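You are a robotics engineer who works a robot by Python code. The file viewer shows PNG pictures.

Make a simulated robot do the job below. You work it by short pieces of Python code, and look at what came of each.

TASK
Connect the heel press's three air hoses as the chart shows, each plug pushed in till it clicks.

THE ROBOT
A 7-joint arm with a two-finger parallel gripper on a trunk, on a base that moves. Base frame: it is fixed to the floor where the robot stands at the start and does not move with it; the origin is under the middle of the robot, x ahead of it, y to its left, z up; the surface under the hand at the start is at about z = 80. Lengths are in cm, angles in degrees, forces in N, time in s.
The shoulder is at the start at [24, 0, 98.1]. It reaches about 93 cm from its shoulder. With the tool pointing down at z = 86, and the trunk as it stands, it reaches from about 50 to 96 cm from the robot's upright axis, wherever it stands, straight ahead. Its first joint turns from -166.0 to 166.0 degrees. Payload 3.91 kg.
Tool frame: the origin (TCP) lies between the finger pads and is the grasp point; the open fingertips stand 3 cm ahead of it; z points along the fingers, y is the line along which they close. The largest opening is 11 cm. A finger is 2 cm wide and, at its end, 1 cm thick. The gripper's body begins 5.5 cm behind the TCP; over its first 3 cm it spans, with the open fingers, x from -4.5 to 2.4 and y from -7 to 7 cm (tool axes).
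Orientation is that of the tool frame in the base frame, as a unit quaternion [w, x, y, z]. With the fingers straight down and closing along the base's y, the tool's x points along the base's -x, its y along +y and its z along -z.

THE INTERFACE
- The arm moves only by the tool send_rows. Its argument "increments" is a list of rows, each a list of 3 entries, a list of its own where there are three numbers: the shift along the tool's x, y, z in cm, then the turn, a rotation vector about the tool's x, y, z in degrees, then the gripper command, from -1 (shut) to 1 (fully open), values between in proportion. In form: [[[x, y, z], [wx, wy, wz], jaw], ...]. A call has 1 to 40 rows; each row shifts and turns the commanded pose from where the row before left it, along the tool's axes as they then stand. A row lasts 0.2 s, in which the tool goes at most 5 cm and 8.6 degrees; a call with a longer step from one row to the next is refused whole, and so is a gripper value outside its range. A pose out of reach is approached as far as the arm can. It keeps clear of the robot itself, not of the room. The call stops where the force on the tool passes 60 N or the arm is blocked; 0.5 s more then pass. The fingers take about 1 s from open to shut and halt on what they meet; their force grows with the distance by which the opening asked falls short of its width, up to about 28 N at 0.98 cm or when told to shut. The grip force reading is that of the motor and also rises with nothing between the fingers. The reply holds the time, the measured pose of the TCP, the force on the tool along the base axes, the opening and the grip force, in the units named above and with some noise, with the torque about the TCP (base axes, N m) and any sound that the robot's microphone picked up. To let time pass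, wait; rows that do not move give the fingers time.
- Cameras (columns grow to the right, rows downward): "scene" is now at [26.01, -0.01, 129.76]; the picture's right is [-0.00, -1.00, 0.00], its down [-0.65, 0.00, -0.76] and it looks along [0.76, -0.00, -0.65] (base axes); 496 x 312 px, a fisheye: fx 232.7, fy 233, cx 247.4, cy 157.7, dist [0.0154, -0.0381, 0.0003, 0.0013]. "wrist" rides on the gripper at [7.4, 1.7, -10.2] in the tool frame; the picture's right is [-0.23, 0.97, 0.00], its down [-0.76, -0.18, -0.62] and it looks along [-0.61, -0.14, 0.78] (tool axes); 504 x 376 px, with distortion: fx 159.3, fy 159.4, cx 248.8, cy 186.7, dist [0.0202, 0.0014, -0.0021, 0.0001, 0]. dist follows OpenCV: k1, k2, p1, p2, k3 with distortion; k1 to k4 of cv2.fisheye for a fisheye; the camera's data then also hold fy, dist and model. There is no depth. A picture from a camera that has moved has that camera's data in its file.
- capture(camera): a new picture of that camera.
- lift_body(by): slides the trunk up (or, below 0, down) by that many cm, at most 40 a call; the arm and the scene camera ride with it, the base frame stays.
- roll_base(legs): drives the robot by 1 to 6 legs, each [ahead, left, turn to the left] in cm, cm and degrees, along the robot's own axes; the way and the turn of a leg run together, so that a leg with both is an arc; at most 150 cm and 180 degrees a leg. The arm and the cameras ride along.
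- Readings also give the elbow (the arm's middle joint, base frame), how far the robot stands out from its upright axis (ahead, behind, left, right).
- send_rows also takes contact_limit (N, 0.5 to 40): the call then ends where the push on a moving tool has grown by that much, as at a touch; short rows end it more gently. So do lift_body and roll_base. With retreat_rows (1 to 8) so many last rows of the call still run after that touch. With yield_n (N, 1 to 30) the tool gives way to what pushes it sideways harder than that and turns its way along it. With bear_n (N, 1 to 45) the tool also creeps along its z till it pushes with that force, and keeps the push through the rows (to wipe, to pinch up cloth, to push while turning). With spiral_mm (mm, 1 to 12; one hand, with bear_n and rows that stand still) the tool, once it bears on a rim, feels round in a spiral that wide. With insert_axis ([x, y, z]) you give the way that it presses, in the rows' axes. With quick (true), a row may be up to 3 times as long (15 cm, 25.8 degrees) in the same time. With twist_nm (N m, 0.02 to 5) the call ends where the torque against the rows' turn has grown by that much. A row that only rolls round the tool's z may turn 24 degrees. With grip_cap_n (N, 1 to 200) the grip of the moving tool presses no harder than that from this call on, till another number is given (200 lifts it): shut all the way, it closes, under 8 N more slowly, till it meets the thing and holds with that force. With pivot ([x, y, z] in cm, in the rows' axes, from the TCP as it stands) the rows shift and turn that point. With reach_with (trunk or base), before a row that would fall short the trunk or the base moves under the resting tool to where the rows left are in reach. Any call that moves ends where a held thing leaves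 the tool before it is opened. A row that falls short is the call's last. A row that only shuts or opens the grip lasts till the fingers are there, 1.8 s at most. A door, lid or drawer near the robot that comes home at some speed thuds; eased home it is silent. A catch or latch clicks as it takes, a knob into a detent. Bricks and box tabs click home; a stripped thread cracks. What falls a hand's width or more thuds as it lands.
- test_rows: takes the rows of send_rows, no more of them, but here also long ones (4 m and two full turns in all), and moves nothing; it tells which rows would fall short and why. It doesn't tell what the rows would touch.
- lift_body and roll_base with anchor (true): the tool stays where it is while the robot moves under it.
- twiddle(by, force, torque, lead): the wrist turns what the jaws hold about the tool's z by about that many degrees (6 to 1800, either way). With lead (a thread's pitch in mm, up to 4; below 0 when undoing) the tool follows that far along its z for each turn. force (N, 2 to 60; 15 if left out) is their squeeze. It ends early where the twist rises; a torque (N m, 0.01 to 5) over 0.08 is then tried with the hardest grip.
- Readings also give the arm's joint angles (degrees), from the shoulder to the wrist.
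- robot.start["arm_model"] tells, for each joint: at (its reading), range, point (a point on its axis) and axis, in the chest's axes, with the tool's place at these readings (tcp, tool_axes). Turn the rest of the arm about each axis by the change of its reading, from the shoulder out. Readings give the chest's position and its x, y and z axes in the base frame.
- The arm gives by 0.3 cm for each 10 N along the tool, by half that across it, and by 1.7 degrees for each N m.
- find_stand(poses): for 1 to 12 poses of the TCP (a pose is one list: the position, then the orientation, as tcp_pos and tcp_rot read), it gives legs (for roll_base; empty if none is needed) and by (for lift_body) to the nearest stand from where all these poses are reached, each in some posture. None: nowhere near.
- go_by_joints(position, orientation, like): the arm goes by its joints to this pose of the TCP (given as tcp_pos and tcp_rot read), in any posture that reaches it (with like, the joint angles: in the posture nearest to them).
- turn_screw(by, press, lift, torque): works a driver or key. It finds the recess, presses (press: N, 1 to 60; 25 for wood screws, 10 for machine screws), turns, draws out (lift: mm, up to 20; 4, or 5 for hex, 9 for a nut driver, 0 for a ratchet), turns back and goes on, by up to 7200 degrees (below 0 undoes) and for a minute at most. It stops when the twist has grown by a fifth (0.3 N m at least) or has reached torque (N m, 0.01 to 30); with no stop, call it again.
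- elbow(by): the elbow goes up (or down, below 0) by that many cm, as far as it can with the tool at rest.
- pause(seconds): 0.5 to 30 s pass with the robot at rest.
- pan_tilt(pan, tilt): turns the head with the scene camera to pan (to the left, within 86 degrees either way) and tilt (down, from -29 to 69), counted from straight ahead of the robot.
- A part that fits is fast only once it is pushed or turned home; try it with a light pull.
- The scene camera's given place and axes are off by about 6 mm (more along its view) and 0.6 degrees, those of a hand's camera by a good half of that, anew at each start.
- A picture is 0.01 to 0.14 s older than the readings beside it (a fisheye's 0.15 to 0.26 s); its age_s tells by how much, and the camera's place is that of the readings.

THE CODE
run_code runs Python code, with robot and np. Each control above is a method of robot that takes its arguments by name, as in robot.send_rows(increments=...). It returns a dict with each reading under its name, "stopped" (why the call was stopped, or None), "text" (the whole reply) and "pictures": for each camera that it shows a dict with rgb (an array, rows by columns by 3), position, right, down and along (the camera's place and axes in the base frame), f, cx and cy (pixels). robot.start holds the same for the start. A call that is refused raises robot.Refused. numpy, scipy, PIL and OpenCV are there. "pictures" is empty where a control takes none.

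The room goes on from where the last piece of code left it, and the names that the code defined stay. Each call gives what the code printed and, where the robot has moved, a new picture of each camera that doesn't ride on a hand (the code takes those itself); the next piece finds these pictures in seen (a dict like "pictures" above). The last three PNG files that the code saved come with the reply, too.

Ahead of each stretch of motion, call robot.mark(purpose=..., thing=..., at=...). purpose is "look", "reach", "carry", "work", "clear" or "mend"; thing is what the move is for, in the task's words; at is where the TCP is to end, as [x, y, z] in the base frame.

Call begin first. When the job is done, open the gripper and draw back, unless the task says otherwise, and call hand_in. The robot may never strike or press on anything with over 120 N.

Request:
begin()

```text
The code runs in /workdir/runs/start0.
clock: 0.0
tcp_pos: [53.01, -29.82, 95.85]
tcp_rot: [0.0, 0.0, 1.0, 0.0]
ft_force: [1.2, 0.2, -0.5]
wrist_torque: [0.0, -0.04, 0.01]
grip_width: 10.98
grasp_force: 0.1
joint angles: [-9.5, 94.1, 64.5, 113.4, 75.3, 111.4, 72.4]
elbow: [59.87, 2.7, 102.04]
trunk travel left (down, up): [-49.6, 18.6]
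robot x, y, heading: [-0.13, 0.28, 0.2]
stands out: [66.2, 34.0, 34.0, 36.9]
chest position: [14.03, -0.19, 98.06]
chest axes: [[1.0, 0.0, 0.0], [0.0, 1.0, 0.0], [0.0, 0.0, 1.0]]
head pan, tilt: [0.0, 40.4]
at 0 s; pictures: scene
```

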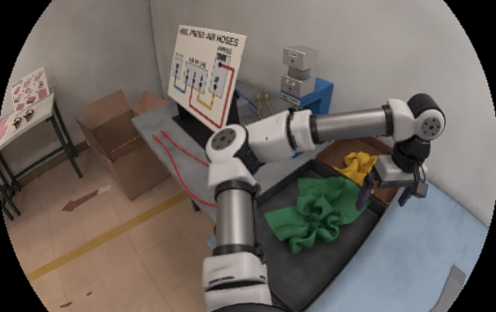

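```python
from PIL import Image
import cv2, json
print({k:v for k,v in robot.start.items() if k not in('pictures',)})
def save(p,name,s=3,box=None):
    im=Image.fromarray(p['rgb'])
    if box: im=im.crop(box)
    im=im.resize((int(im.width*s),int(im.height*s)),Image.LANCZOS); im.save(name)
r=robot.capture(camera='scene'); ps=r['pictures']['scene']
r=robot.capture(camera='wrist'); pw=r['pictures']['wrist']
print({k:v for k,v in ps.items() if k!='rgb'})
print({k:v for k,v in pw.items() if k!='rgb'})
save(ps,'s.png',3); save(pw,'w.png',2); save(ps,'s2.png',7,(140,10,350,170))
```

```text
{'stopped': None, 'text': 'clock: 0.0\ntcp_pos: [53.01, -29.82, 95.85]\ntcp_rot: [0.0, 0.0, 1.0, 0.0]\nft_force: [1.2, 0.2, -0.5]\nwrist_torque: [0.0, -0.04, 0.01]\ngrip_width: 10.98\ngrasp_force: 0.1\njoint angles: [-9.5, 94.1, 64.5, 113.4, 75.3, 111.4, 72.4]\nelbow: [59.87, 2.7, 102.04]\ntrunk travel left (down, up): [-49.6, 18.6]\nrobot x, y, heading: [-0.13, 0.28, 0.2]\nstands out: [66.2, 34.0, 34.0, 36.9]\nchest position: [14.03, -0.19, 98.06]\nchest axes: [[1.0, 0.0, 0.0], [0.0, 1.0, 0.0], [0.0, 0.0, 1.0]]\nhead pan, tilt: [0.0, 40.4]', 'clock': 0.0, 'tcp_pos': [53.01, -29.82, 95.85], 'tcp_rot': [0.0, 0.0, 1.0, 0.0], 'ft_force': [1.2, 0.2, -0.5], 'wrist_torque': [0.0, -0.04, 0.01], 'grip_width': 10.98, 'grasp_force': 0.1, 'joint angles': [-9.5, 94.1, 64.5, 113.4, 75.3, 111.4, 72.4], 'elbow': [59.87, 2.7, 102.04], 'trunk travel left (down, up)': [-49.6, 18.6], 'robot x, y, heading': [-0.13, 0.28, 0.2], 'stands out': [66.2, 34.0, 34.0, 36.9], 'chest position': [14.03, -0.19, 98.06], 'chest axes': [[1.0, 0.0, 0.0], [0.0, 1.0, 0.0], [0.0, 0.0, 1.0]], 'head pan, tilt': [0.0, 40.4], 'arm_model': {'at': [-9.51, 94.12, 64.52, 113.41, 75.28, 111.42, 72.38], 'range': [[-164.0, 164.0], [-66.0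, 124.0], [-147.0, 147.0], [2.0, 147.0], [-164.0, 164.0], [-115.0, 115.0], [-172.0, 172.0]], 'point': [[10.0, 0.0, 10.0], [10.0, 0.0, 0.0], [20.62, 1.78, 0.78], [45.83, 2.77, 4.1], [45.94, -8.17, 9.14], [39.03, -29.89, 18.08], [39.03, -29.89, 11.08]], 'axis': [[0.0, 0.0, -1.0], [0.1653, -0.9862, 0.0], [0.9837, 0.1648, 0.0718], [0.1351, -0.4135, -0.9004], [-0.2819, -0.8872, 0.3652], [0.953, -0.3029, -0.0001], [-0.0001, 0.0, -1.0]], 'slides': [False, False, False, False, False, False, False], 'tcp': [39.03, -29.89, -2.42], 'tool_axes': [[-1.0, 0.0001, 0.0001], [0.0001, 1.0, 0.0], [-0.0001, 0.0, -1.0]]}}
{'position': array([ 2.6010e+01, -1.0000e-02,  1.2976e+02]), 'right': array([-8.e-04, -1.e+00,  0.e+00]), 'down': array([-6.479e-01,  5.000e-04, -7.617e-01]), 'along': array([ 7.617e-01, -6.000e-04, -6.479e-01]), 'f': 232.7, 'cx': 247.4, 'cy': 157.7, 'fy': 233.0, 'dist': array([ 0.0154, -0.0381,  0.0003,  0.0013]), 'model': 'fisheye', 'age_s': 0.193}
{'position': array([ 45.59, -28.04, 105.86]), 'right': array([0.2271, 0.9739, 0.0011]), 'down': array([ 0.7619, -0.1783,  0.6227]), 'along': array([ 0.6066, -0.1407, -0.7825]), 'f': 159.3, 'cx': 248.8, 'cy': 186.7, 'fy': 159.4, 'dist': array([ 0.0202,  0.0014, -0.0021,  0.0001,  0.    ]), 'model': 'radial', 'age_s': 0.017}
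at 0 s; pictures: s.png, w.png, s2.png
```

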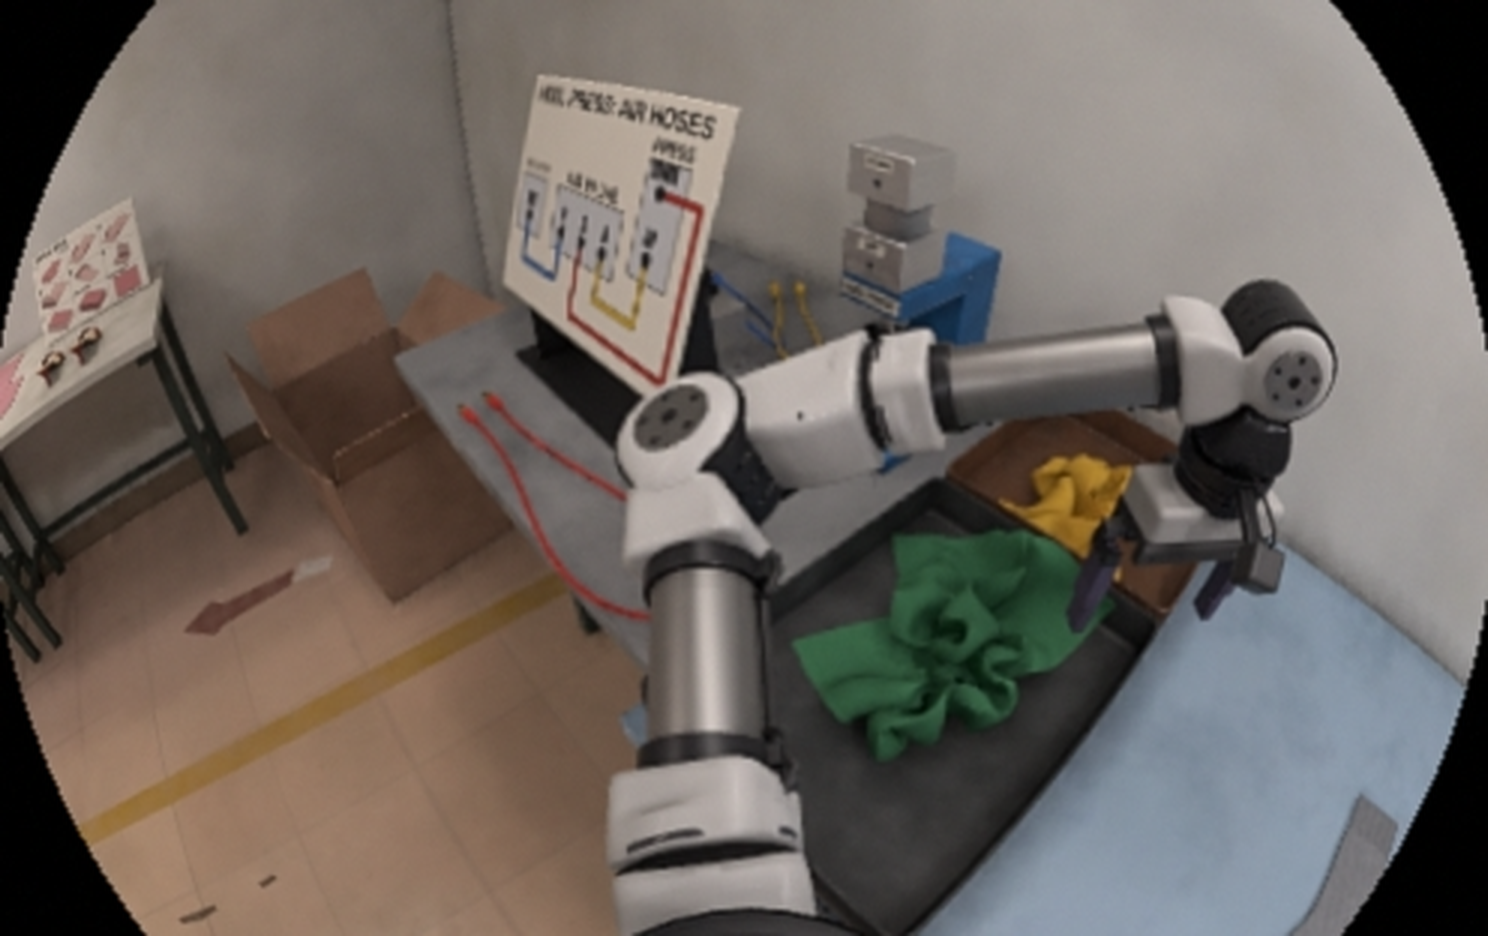

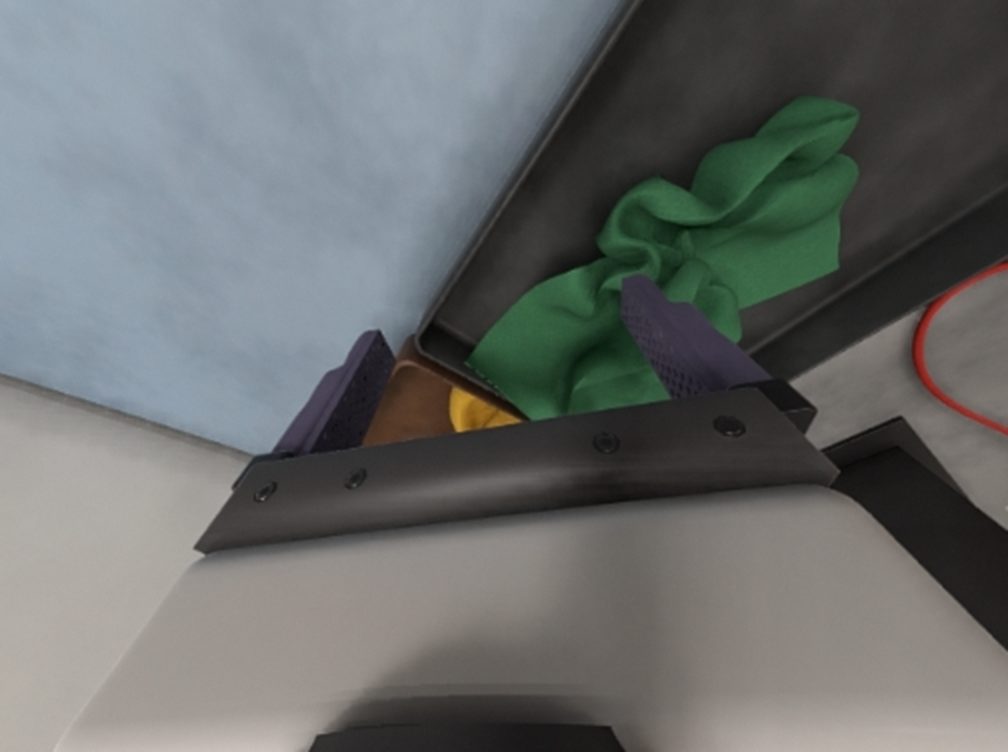

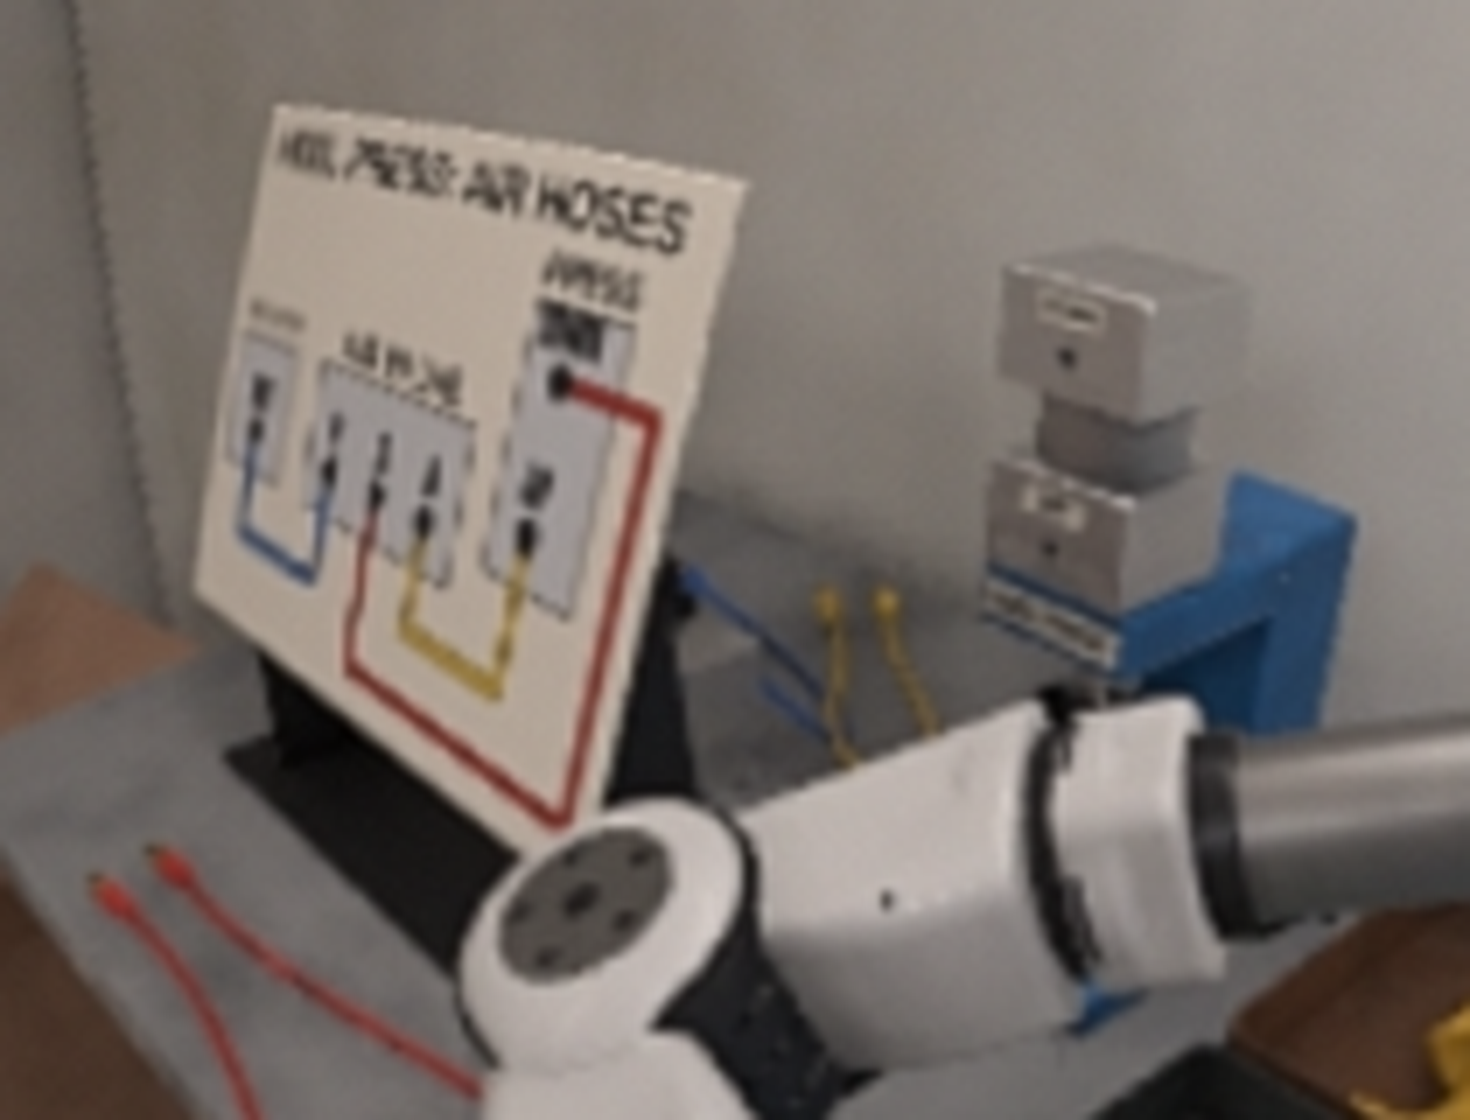

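```python
from scipy.spatial.transform import Rotation as Rot
np.set_printoptions(precision=2,suppress=True)
def KD(p): return np.array([[p['f'],0,p['cx']],[0,p.get('fy',p['f']),p['cy']],[0,0,1.]]),np.array(p['dist'],float)
def Rc(p): return np.array([p['right'],p['down'],p['along']],float).T
def ray(p,u,v):
    K,D=KD(p); pt=np.array([[[u,v]]],float)
    if p['model']=='fisheye': x=cv2.fisheye.undistortPoints(pt,K,D)[0,0]
    else: x=cv2.undistortPointsIter(pt,K,D,None,None,(3,100,1e-9))[0,0]
    d=Rc(p)@np.array([x[0],x[1],1]); return d/np.linalg.norm(d)
def onz(p,u,v,z):
    d=ray(p,u,v); o=np.array(p['position']); return o+d*(z-o[2])/d[2]
def proj(p,P):
    K,D=KD(p); X=(np.atleast_2d(P)-np.array(p['position']))@Rc(p)
    if p['model']=='fisheye':
        r=np.hypot(X[:,0],X[:,1])+1e-12; th=np.arctan2(r,X[:,2]); td=th*(1+D[0]*th**2+D[1]*th**4+D[2]*th**6+D[3]*th**8)
        return np.c_[K[0,0]*td*X[:,0]/r+K[0,2],K[1,1]*td*X[:,1]/r+K[1,2]]
    return cv2.projectPoints(X.reshape(-1,1,3),np.zeros(3),np.zeros(3),K,D)[0].reshape(-1,2)
def tri(obs):
    A=np.zeros((3,3));b=np.zeros(3)
    for p,u,v in obs:
        d=ray(p,u,v);M=np.eye(3)-np.outer(d,d);A+=M;b+=M@np.array(p['position'])
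    X=np.linalg.solve(A,b)
    return X,[np.round(proj(p,X)[0]-[u,v],1) for p,u,v in obs]
def topdown(p,z,xr,yr,s=6,name='t.png',grid=10):
    xs=np.arange(xr[1],xr[0],-1/s); ys=np.arange(yr[1],yr[0],-1/s)
    XX,YY=np.meshgrid(xs,ys,indexing='ij'); P=np.c_[XX.ravel(),YY.ravel(),np.full(XX.size,z)]
    uv=proj(p,P).astype(np.float32).reshape(*XX.shape,2)
    im=cv2.remap(p['rgb'],uv[...,0],uv[...,1],cv2.INTER_CUBIC).copy()
    for x in np.arange(np.ceil(xr[0]/grid)*grid,xr[1],grid):
        r_=int((xr[1]-x)*s); cv2.line(im,(0,r_),(12,r_),(0,255,0),1); cv2.putText(im,'%g'%x,(14,r_+4),0,.4,(0,255,0),1)
        for y in np.arange(np.ceil(yr[0]/grid)*grid,yr[1],grid): cv2.circle(im,(int((yr[1]-y)*s),r_),1,(0,255,0),-1)
    for y in np.arange(np.ceil(yr[0]/grid)*grid,yr[1],grid):
        c=int((yr[1]-y)*s); cv2.putText(im,'%g'%y,(c-8,12),0,.4,(0,255,0),1)
    Image.fromarray(im).save(name)
for nm,uv in dict(cornerFL=(398,358),edge=(640,665),back=(520,305),blue=(622,718),blue2=(1290,545)).items():
    print(nm,[onz(ps,uv[0]/3-.33,uv[1]/3-.33,z) for z in (70,75,80)])
for nm,uv in dict(leg=(590,630),box=(395,600),box2=(515,527),y1=(90,832),y2=(555,590),leg2=(243,530),wall=(200,450),wall2=(60,550)).items(): print(nm,onz(ps,uv[0]/3-.33,uv[1]/3-.33,0))
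topdown(ps,80,(0,200),(-100,100),5,'t.png'); topdown(ps,0,(0,300),(-100,220),3,'t0.png',20)
```

```text
cornerFL [array([129.44,  63.8 ,  70.  ]), array([120.78,  58.46,  75.  ]), array([112.13,  53.12,  80.  ])]
edge [array([66.13, 10.53, 70.  ]), array([62.78,  9.65, 75.  ]), array([59.42,  8.76, 80.  ])]
back [array([148.24,  44.37,  70.  ]), array([138.01,  40.66,  75.  ]), array([127.79,  36.94,  80.  ])]
blue [array([59.77, 11.73, 70.  ]), array([56.94, 10.75, 75.  ]), array([54.12,  9.77, 80.  ])]
blue2 [array([ 80.08, -80.71,  70.  ]), array([ 75.56, -73.96,  75.  ]), array([ 71.03, -67.2 ,  80.  ])]
leg [122.56  35.63   0.  ]
box [128.82  89.28   0.  ]
box2 [156.38  62.09   0.  ]
y1 [ 39.67 164.58   0.  ]
y2 [134.51  46.35   0.  ]
leg2 [151.57 157.27   0.  ]
wall [193.07 209.62   0.  ]
wall2 [134.06 260.98   0.  ]
at 0 s; pictures: t.png, t0.png
```

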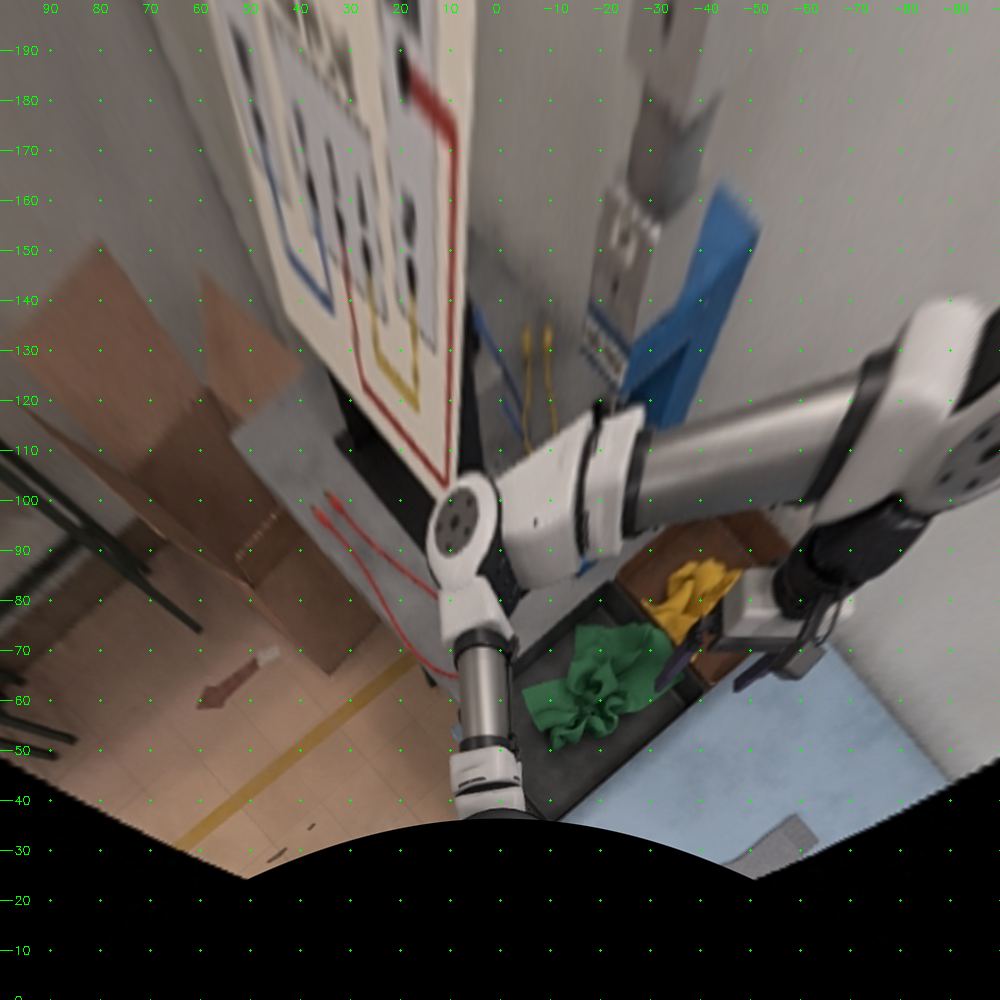

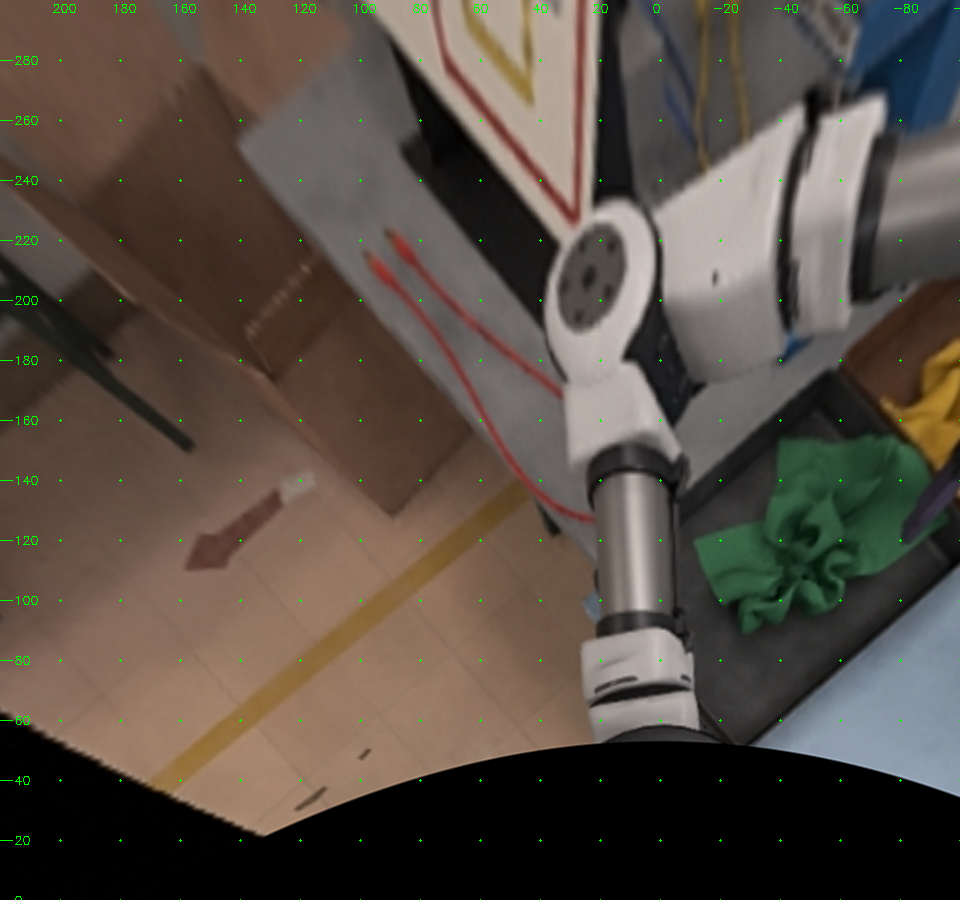

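```python
robot.mark(purpose='look',thing='floor in front of the heel press bench',at=[53.0,-29.8,95.9])
r=robot.pan_tilt(pan=65,tilt=45); print(r['text'])
p1=robot.capture(camera='scene')['pictures']['scene']; save(p1,'s.png',3)
topdown(p1,0,(-120,200),(-60,260),3,'t0.png',20)
```

```text
clock: 1.8
tcp_pos: [53.01, -29.82, 95.85]
tcp_rot: [0.0, 0.0, 1.0, 0.0]
ft_force: [-0.7, -0.9, 0.6]
wrist_torque: [-0.01, 0.0, -0.02]
grip_width: 10.98
grasp_force: 0.0
joint angles: [-9.5, 94.1, 64.5, 113.4, 75.3, 111.4, 72.4]
elbow: [59.87, 2.7, 102.04]
trunk travel left (down, up): [-49.6, 18.6]
robot x, y, heading: [-0.13, 0.28, 0.2]
stands out: [66.2, 34.0, 34.0, 36.9]
chest position: [14.03, -0.19, 98.06]
chest axes: [[1.0, 0.0, 0.0], [0.0, 1.0, 0.0], [0.0, 0.0, 1.0]]
head pan, tilt: [64.9, 45.1]
at 2 s; pictures: scene, s.png, t0.png
```

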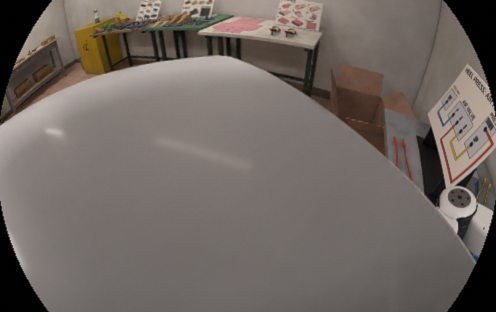

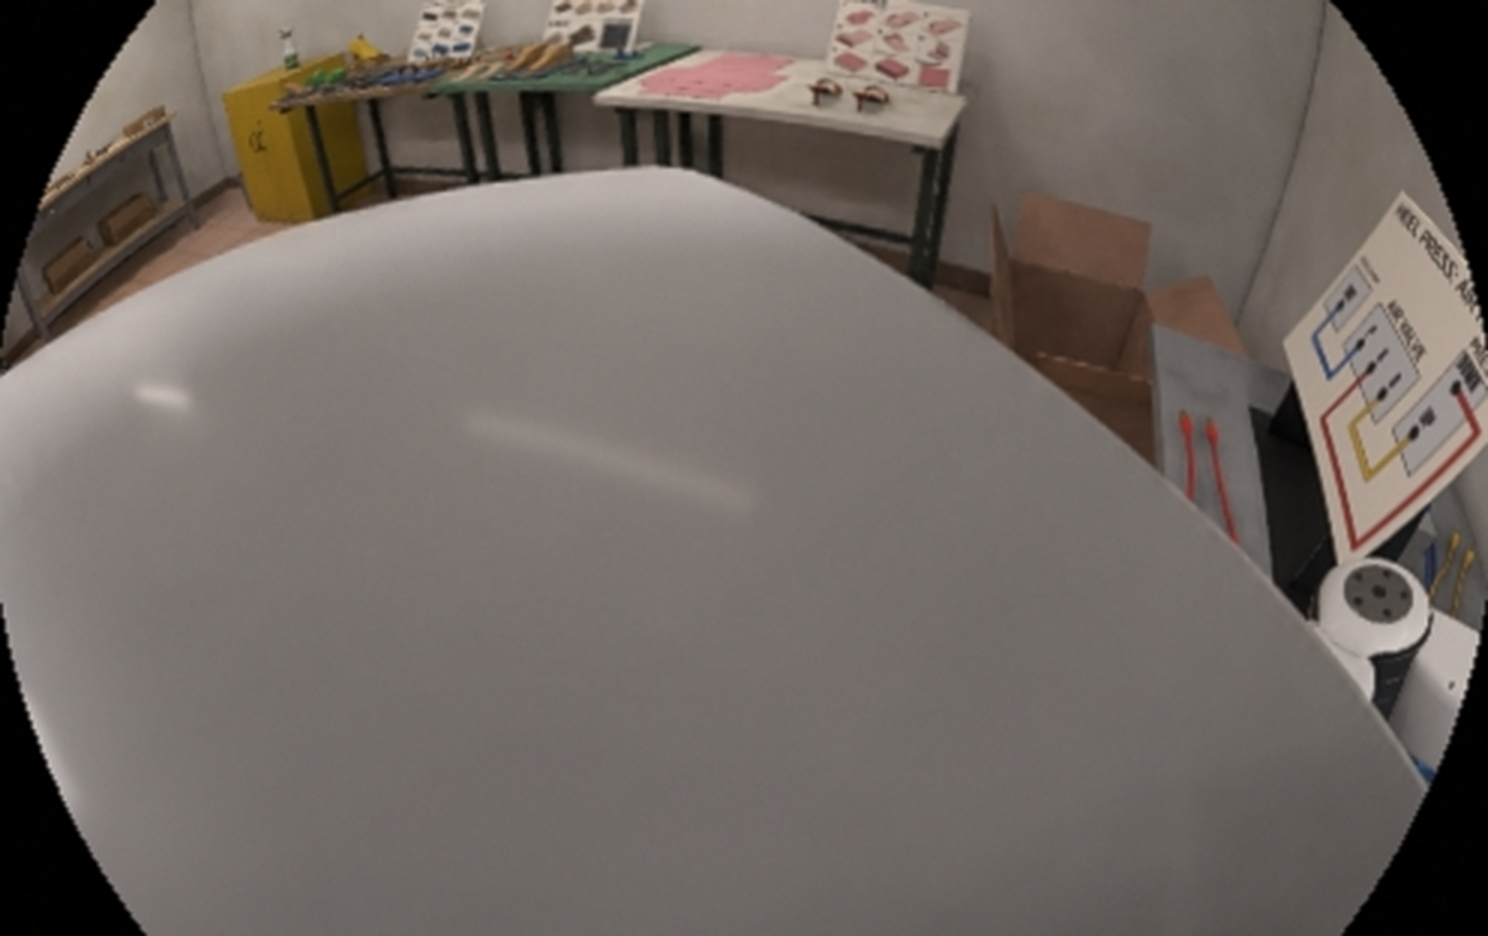

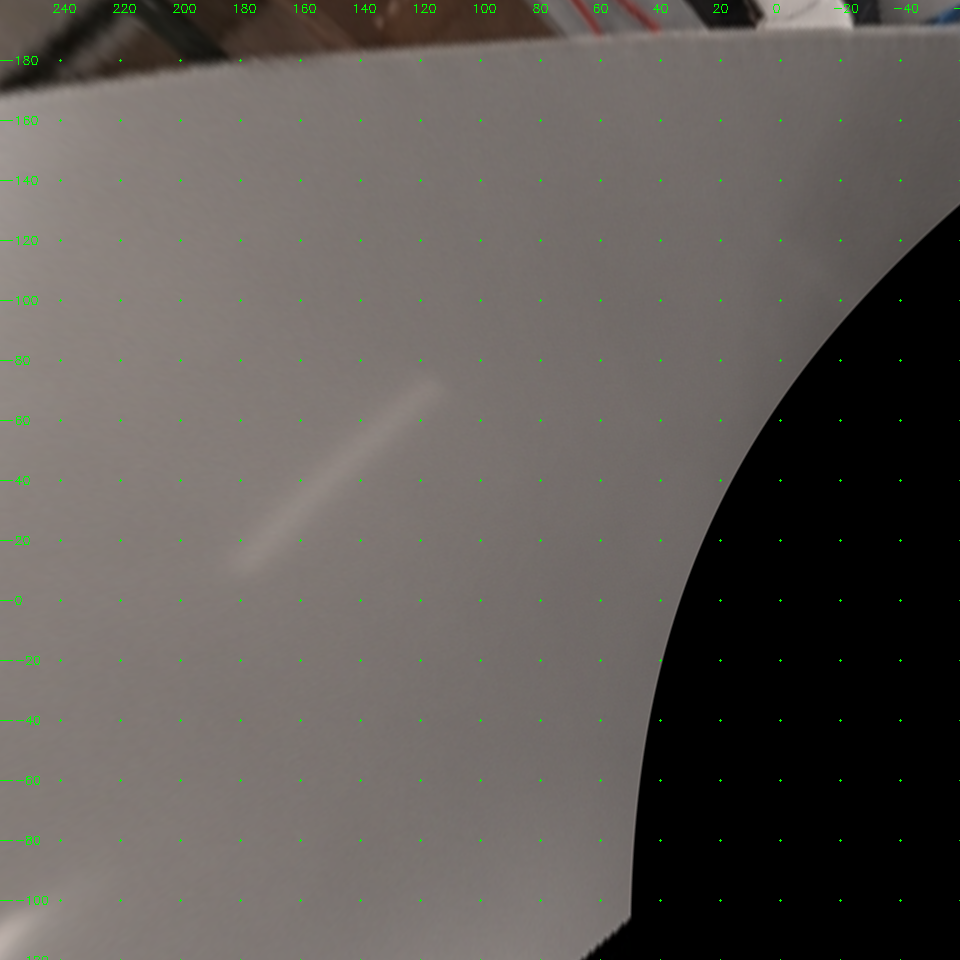

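```python
print(p1['position'])
robot.mark(purpose='reach',thing='heel press bench with the air hoses',at=[57.5,24.9,95.9])
r=robot.pan_tilt(pan=0,tilt=35)
r=robot.roll_base(legs=[[6.4,99.5,-50]]); print(r['text'])
p2=robot.capture(camera='scene')['pictures']['scene']; save(p2,'s.png',3)
pw2=robot.capture(camera='wrist')['pictures']['wrist']; save(pw2,'w.png',2)
```

```text
[ 20.65   7.8  129.06]
clock: 11.6
tcp_pos: [57.25, 24.24, 95.72]
tcp_rot: [0.0, 0.427, 0.904, -0.001]
ft_force: [0.5, -0.6, -0.5]
wrist_torque: [-0.02, -0.06, 0.0]
grip_width: 10.98
grasp_force: 0.1
joint angles: [-9.5, 94.1, 64.5, 113.4, 75.3, 111.4, 72.4]
elbow: [86.71, 39.92, 102.47]
trunk travel left (down, up): [-49.6, 18.6]
robot x, y, heading: [46.91, 83.7, -50.5]
stands out: [66.2, 34.0, 34.0, 36.9]
chest position: [55.6, 73.44, 98.17]
chest axes: [[0.6341, -0.7733, -0.0001], [0.7733, 0.6341, 0.0001], [0.0, -0.0002, 1.0]]
head pan, tilt: [0.1, 34.9]
cut short: leg 1
at 12 s; pictures: scene, s.png, w.png
```

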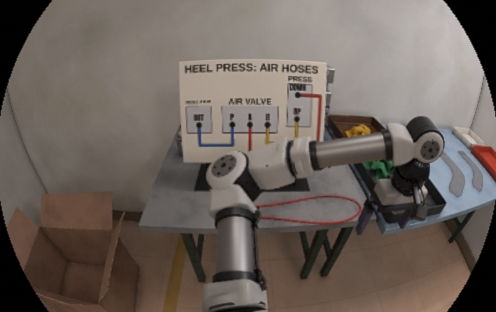

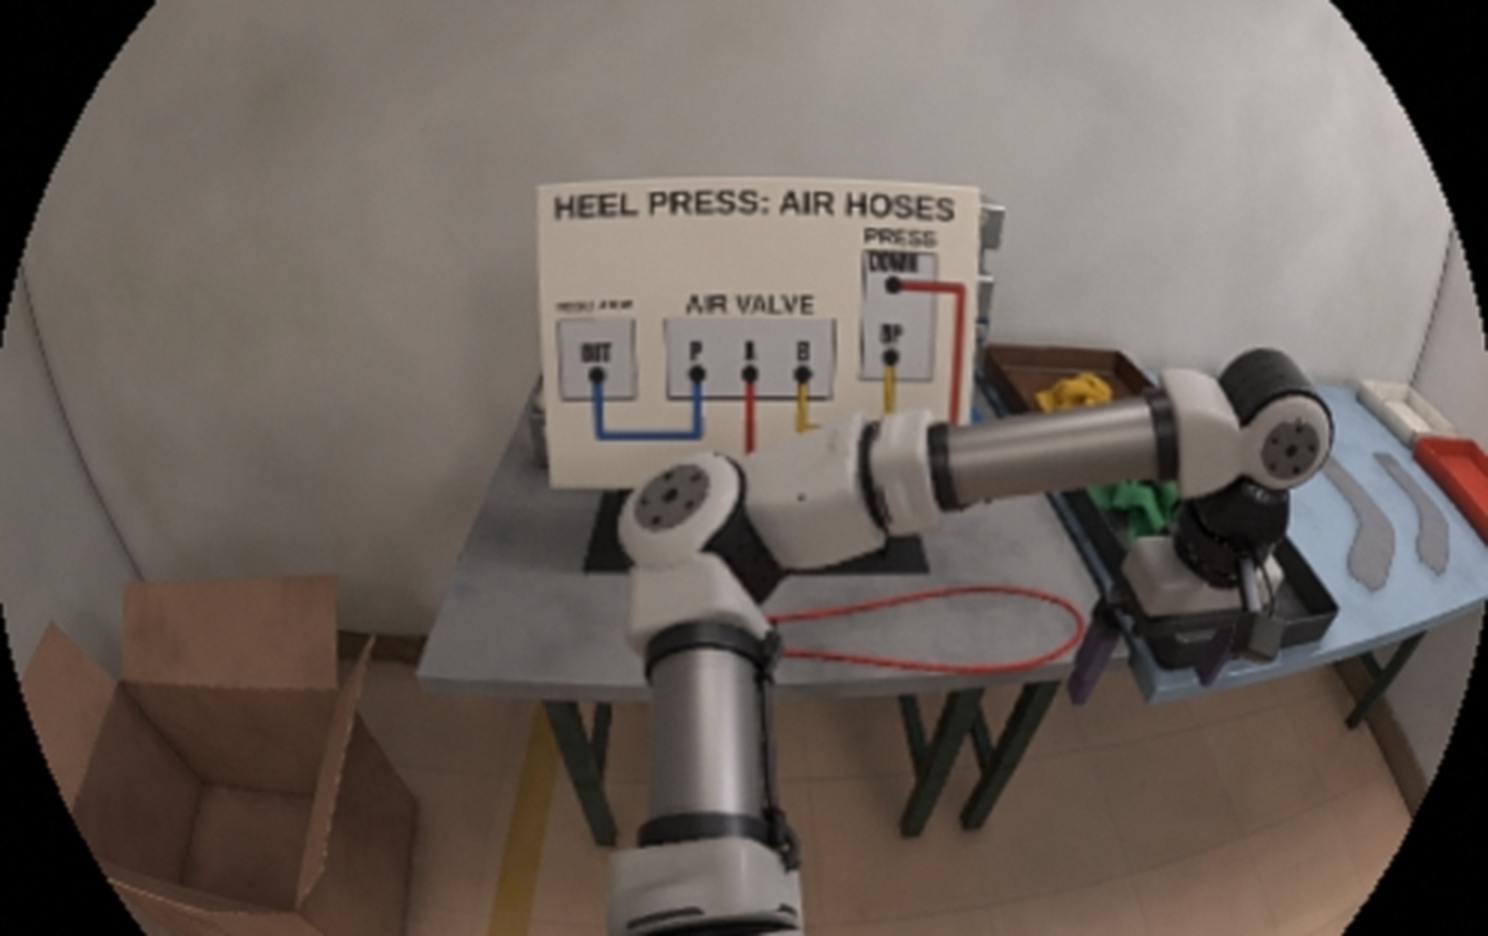

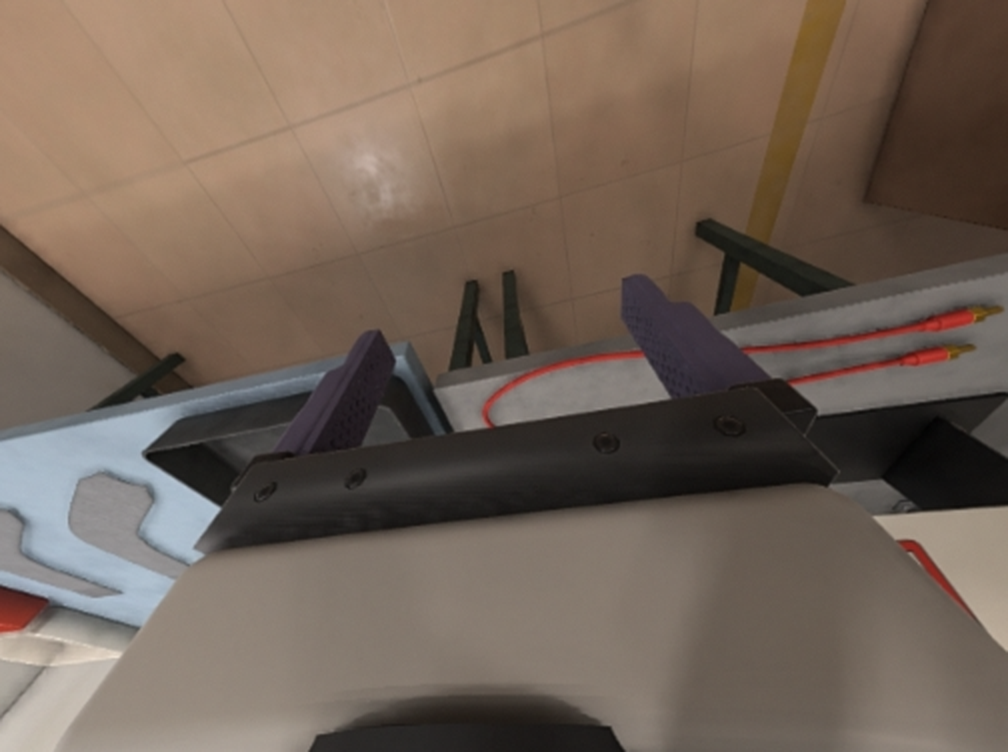

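```python
def s3(p,u,v,s=3): return (p,(u+.5)/s-.5,(v+.5)/s-.5)
a=np.radians(-50.3); Fv=np.array([np.cos(a),np.sin(a),0]); Lv=np.array([-np.sin(a),np.cos(a),0]); Zv=np.array([0,0,1.])
B=np.array([Fv,Lv,Zv]).T
def tob(P): return np.asarray(P)@B
def tow(P): return np.asarray(P)@B.T
pts=dict(
 chartTL=[s3(ps,538,75),s3(p2,537,185),s3(p1,1402,191)],
 chartTR=[s3(ps,741,107),s3(p2,979,186)],
 chartBL=[s3(ps,503,287),s3(p2,551,487),s3(p1,1284,342)],
 benchFL=[s3(ps,396,358),s3(p2,418,676),s3(p1,1152,328)],
 baseFL=[s3(ps,516,355),s3(p2,583,572)],
 DOWN=[s3(ps,660,194),s3(p2,893,285)],
 OUT=[s3(ps,529,215),s3(p2,597,376)],
 red1=[s3(ps,468,414),s3(pw2,955,319,2)],
 red2=[s3(ps,493,401),s3(pw2,932,356,2)],
 presstop=[s3(ps,955,153),s3(p2,1003,203)],
)
for k,o in pts.items():
    X,e=tri(o); print(k,X,tob(X),e)
print(tob(p2['position']),tob([46.91,83.7,0]))
save(p2,'s2.png',7,(160,50,350,200))
```

```text
chartTL [118.61  26.99 118.66] [ 55.   108.5  118.66] [array([-1.2,  0.4]), array([-0.2,  0.4]), array([1.2, 0.3])]
chartTR [ 87.19   0.12 118.7 ] [ 55.6   67.16 118.7 ] [array([ 0. , -0.3]), array([0. , 0.3])]
chartBL [112.85  33.97  90.61] [ 45.94 108.52  90.61] [array([-1. , -0.6]), array([0. , 1.1]), array([1. , 0.8])]
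benchFL [112.29  54.3   79.55] [ 29.95 121.08  79.55] [array([-1.1,  0.8]), array([-0.1,  1.1]), array([ 1.9, -0. ])]
baseFL [111.29  33.03  79.94] [ 45.68 106.73  79.94] [array([-0. ,  0.1]), array([-0. , -0.1])]
DOWN [ 91.56   7.92 109.32] [ 52.39  75.5  109.32] [array([ 0. , -0.1]), array([0. , 0.1])]
OUT [111.26  27.65 101.21] [ 49.8  103.27 101.21] [array([-0.,  0.]), array([-0. , -0.1])]
red1 [97.13 36.01 79.67] [34.34 97.73 79.67] [array([-0. , -0.1]), array([-0.3, -0.1])]
red2 [99.32 32.98 80.15] [38.07 97.48 80.15] [array([-0. , -0.1]), array([-0.4, -0.2])]
presstop [ 91.39 -20.24 113.91] [ 73.95  57.39 113.91] [array([-0.2,  1.3]), array([-0., -1.])]
[ -8.65  89.67 130.66] [-34.43  89.56   0.  ]
at 12 s; pictures: s2.png
```

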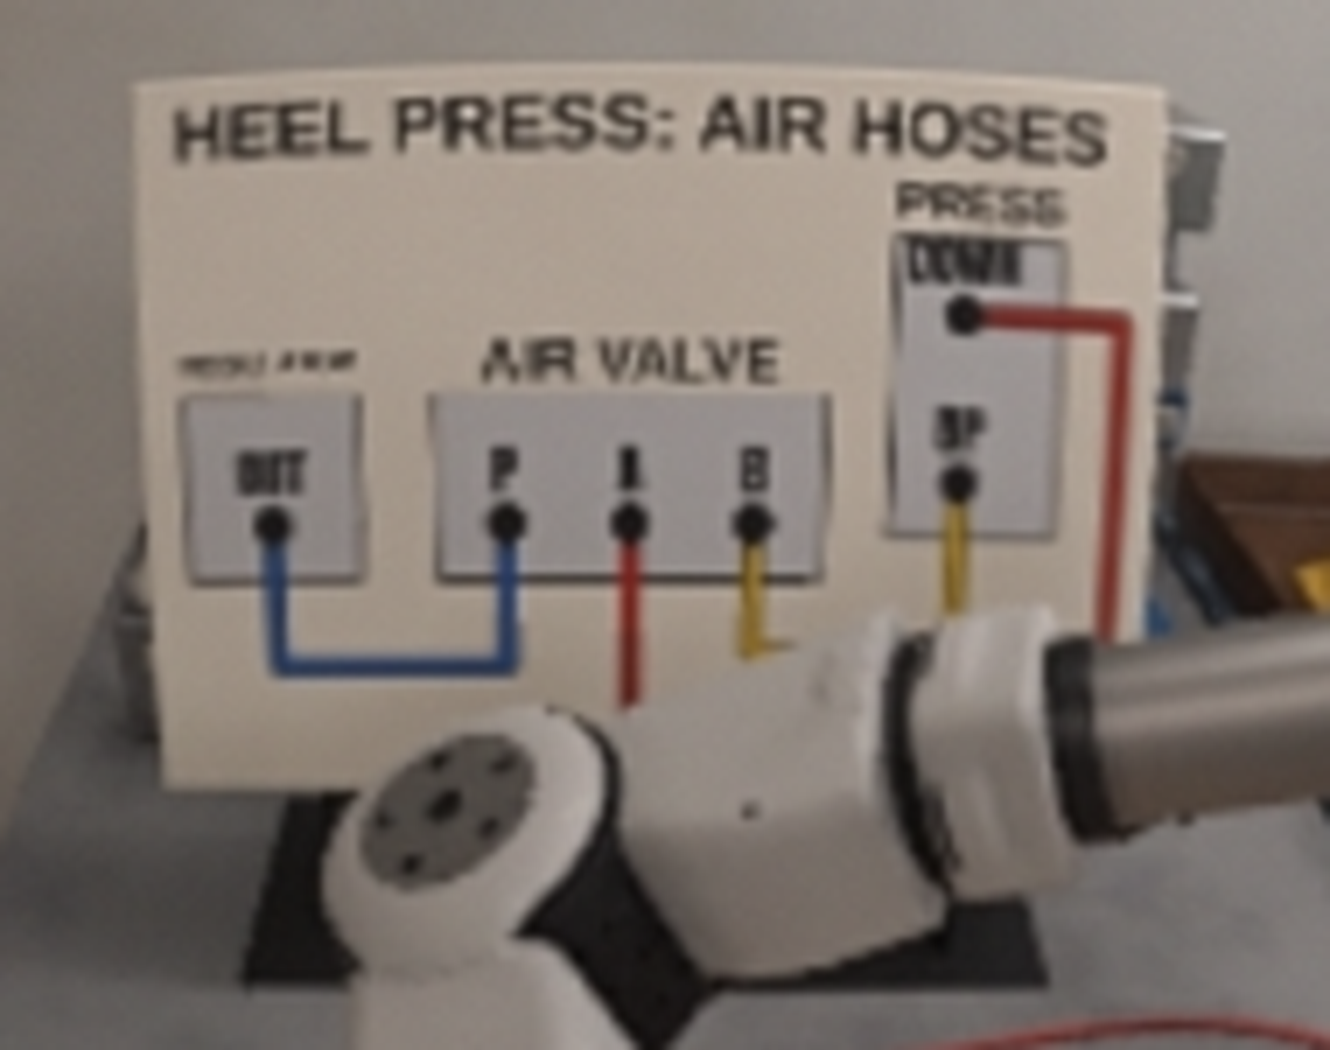

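```python
AM=robot.start['arm_model']
def q2R(q): return Rot.from_quat([q[1],q[2],q[3],q[0]]).as_matrix()
def R2q(R):
    q=Rot.from_matrix(R).as_quat(); return [float(q[3]),float(q[0]),float(q[1]),float(q[2])]
_P=np.array(AM['point']);_A=np.array(AM['axis']);_A/=np.linalg.norm(_A,axis=1)[:,None];_q0=np.array(AM['at']);QR=np.array(AM['range'])
def fk(q,cp=np.zeros(3),cR=np.eye(3)):
    R=cR.copy();t=np.array(cp,float);pts=[];axs=[]
    for i in range(7):
        p=R@_P[i]+t;ax=R@_A[i];pts.append(p);axs.append(ax)
        Ri=Rot.from_rotvec(ax*np.radians(q[i]-_q0[i])).as_matrix()
        R=Ri@R;t=Ri@(t-p)+p
    return R@np.array(AM['tcp'])+t,R@np.array(AM['tool_axes']).T,np.array(pts),np.array(axs)
last=r
def st():
    global last
    last=robot.capture(camera='wrist'); return last
def pose(r=None):
    r=r or last
    return np.array(r['tcp_pos'],float),q2R(r['tcp_rot'])
def chest(r=None):
    r=r or last
    return np.array(r['chest position']),np.array(r['chest axes']).T
def show(r):
    global last
    if 'tcp_pos' in r: last=r
    P,R=pose(r)
    print('t',r['clock'],'stop',r['stopped'],'| tcp(b)',tob(P),'| x',tob(R[:,0]),'z',tob(R[:,2]),'| F(b)',tob(r['ft_force']),'T(b)',tob(r['wrist_torque']),'| grip',r['grip_width'],r['grasp_force'])
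    print('   q',r['joint angles'],'elbow(b)',tob(r['elbow']),'chest(b)',tob(r['chest position']),'base',r['robot x, y, heading'])
    known=('clock','tcp_pos','tcp_rot','ft_force','wrist_torque','grip_width','grasp_force','joint angles','elbow','trunk travel','robot x','stands out','chest ','head pan')
    for l in r['text'].split('\n'):
        if not l.startswith(known): print('   >>',l)
rr=st(); print(rr.keys())
print(r.keys())
cp,cR=chest(r); print(fk(r['joint angles'],cp,cR), pose(r))
for q in ([0,0,0,0,0,0,0],[0,90,0,0,0,0,0],[0,90,0,90,0,0,0]):
    print(q); print(fk(q))
```

```text
dict_keys(['stopped', 'text', 'taken', 'pictures'])
dict_keys(['stopped', 'text', 'clock', 'tcp_pos', 'tcp_rot', 'ft_force', 'wrist_torque', 'grip_width', 'grasp_force', 'joint angles', 'elbow', 'trunk travel left (down, up)', 'robot x, y, heading', 'stands out', 'chest position', 'chest axes', 'head pan, tilt', 'cut short', 'pictures'])
(array([57.22, 24.29, 95.75]), array([[-0.63,  0.77, -0.  ],
       [ 0.77,  0.63, -0.  ],
       [ 0.  , -0.  , -1.  ]]), array([[ 61.94,  65.7 , 108.17],
       [ 61.94,  65.71,  98.17],
       [ 70.05,  58.62,  98.94],
       [ 86.8 ,  39.75, 102.25],
       [ 78.41,  32.73, 107.3 ],
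       [ 57.24,  24.3 , 116.25],
       [ 57.23,  24.3 , 109.25]]), array([[ 0.  ,  0.  , -1.  ],
       [-0.66, -0.75, -0.  ],
       [ 0.75, -0.66,  0.07],
       [-0.23, -0.37, -0.9 ],
       [-0.86, -0.34,  0.37],
       [ 0.37, -0.93, -0.  ],
       [-0.  , -0.  , -1.  ]])) (array([57.25, 24.24, 95.72]), array([[-0.64,  0.77, -0.  ],
       [ 0.77,  0.64, -0.  ],
       [-0.  , -0.  , -1.  ]]))
[0, 0, 0, 0, 0, 0, 0]
(array([ 10.  ,   0.01, -92.5 ]), array([[-1., -0., -0.],
       [-0.,  1.,  0.],
       [ 0.,  0., -1.]]), array([[ 10.  ,   0.  ,  10.  ],
       [ 10.  ,   0.  ,   0.  ],
       [ 10.  ,  -0.  , -10.8 ],
       [ 13.53,  -0.01, -36.  ],
       [ 10.  ,  -0.01, -47.51],
       [ 10.  ,   0.  , -72.  ],
       [ 10.  ,   0.  , -79.  ]]), array([[ 0.,  0., -1.],
       [ 0., -1.,  0.],
       [-0., -0., -1.],
       [ 0., -1., -0.],
       [-0.,  0., -1.],
       [ 0., -1., -0.],
       [-0.,  0., -1.]]))
[0, 90, 0, 0, 0, 0, 0]
(array([102.5 ,   0.01,   0.  ]), array([[-0., -0.,  1.],
       [-0.,  1.,  0.],
       [-1., -0., -0.]]), array([[10.  ,  0.  , 10.  ],
       [10.  ,  0.  ,  0.  ],
       [20.8 ,  0.  ,  0.  ],
       [46.  , -0.  ,  3.53],
       [57.51, -0.  , -0.  ],
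       [82.  ,  0.01,  0.  ],
       [89.  ,  0.01, -0.  ]]), array([[ 0.,  0., -1.],
       [ 0., -1.,  0.],
       [ 1.,  0., -0.],
       [ 0., -1., -0.],
       [ 1.,  0., -0.],
       [ 0., -1., -0.],
       [ 1.,  0., -0.]]))
[0, 90, 0, 90, 0, 0, 0]
(array([49.53,  0.  , 60.03]), array([[ 1.,  0.,  0.],
       [-0.,  1.,  0.],
       [-0., -0.,  1.]]), array([[10.  ,  0.  , 10.  ],
       [10.  ,  0.  ,  0.  ],
       [20.8 ,  0.  ,  0.  ],
       [46.  , -0.  ,  3.53],
       [49.53, -0.  , 15.05],
       [49.53,  0.  , 39.53],
       [49.53,  0.  , 46.53]]), array([[ 0.,  0., -1.],
       [ 0., -1.,  0.],
       [ 1.,  0., -0.],
       [ 0., -1., -0.],
       [ 0.,  0.,  1.],
       [ 0., -1.,  0.],
       [ 0.,  0.,  1.]]))
at 12 s; pictures: none, as the robot has not moved
```

```python
last=r
def st(): return last
save(pw2,'a.png',8,(384,140,504,320))
save(ps,'b.png',12,(215,70,335,165))
save(p1,'c.png',9,(380,110,496,230))
```

```text
at 12 s; pictures: a.png, b.png, c.png
```

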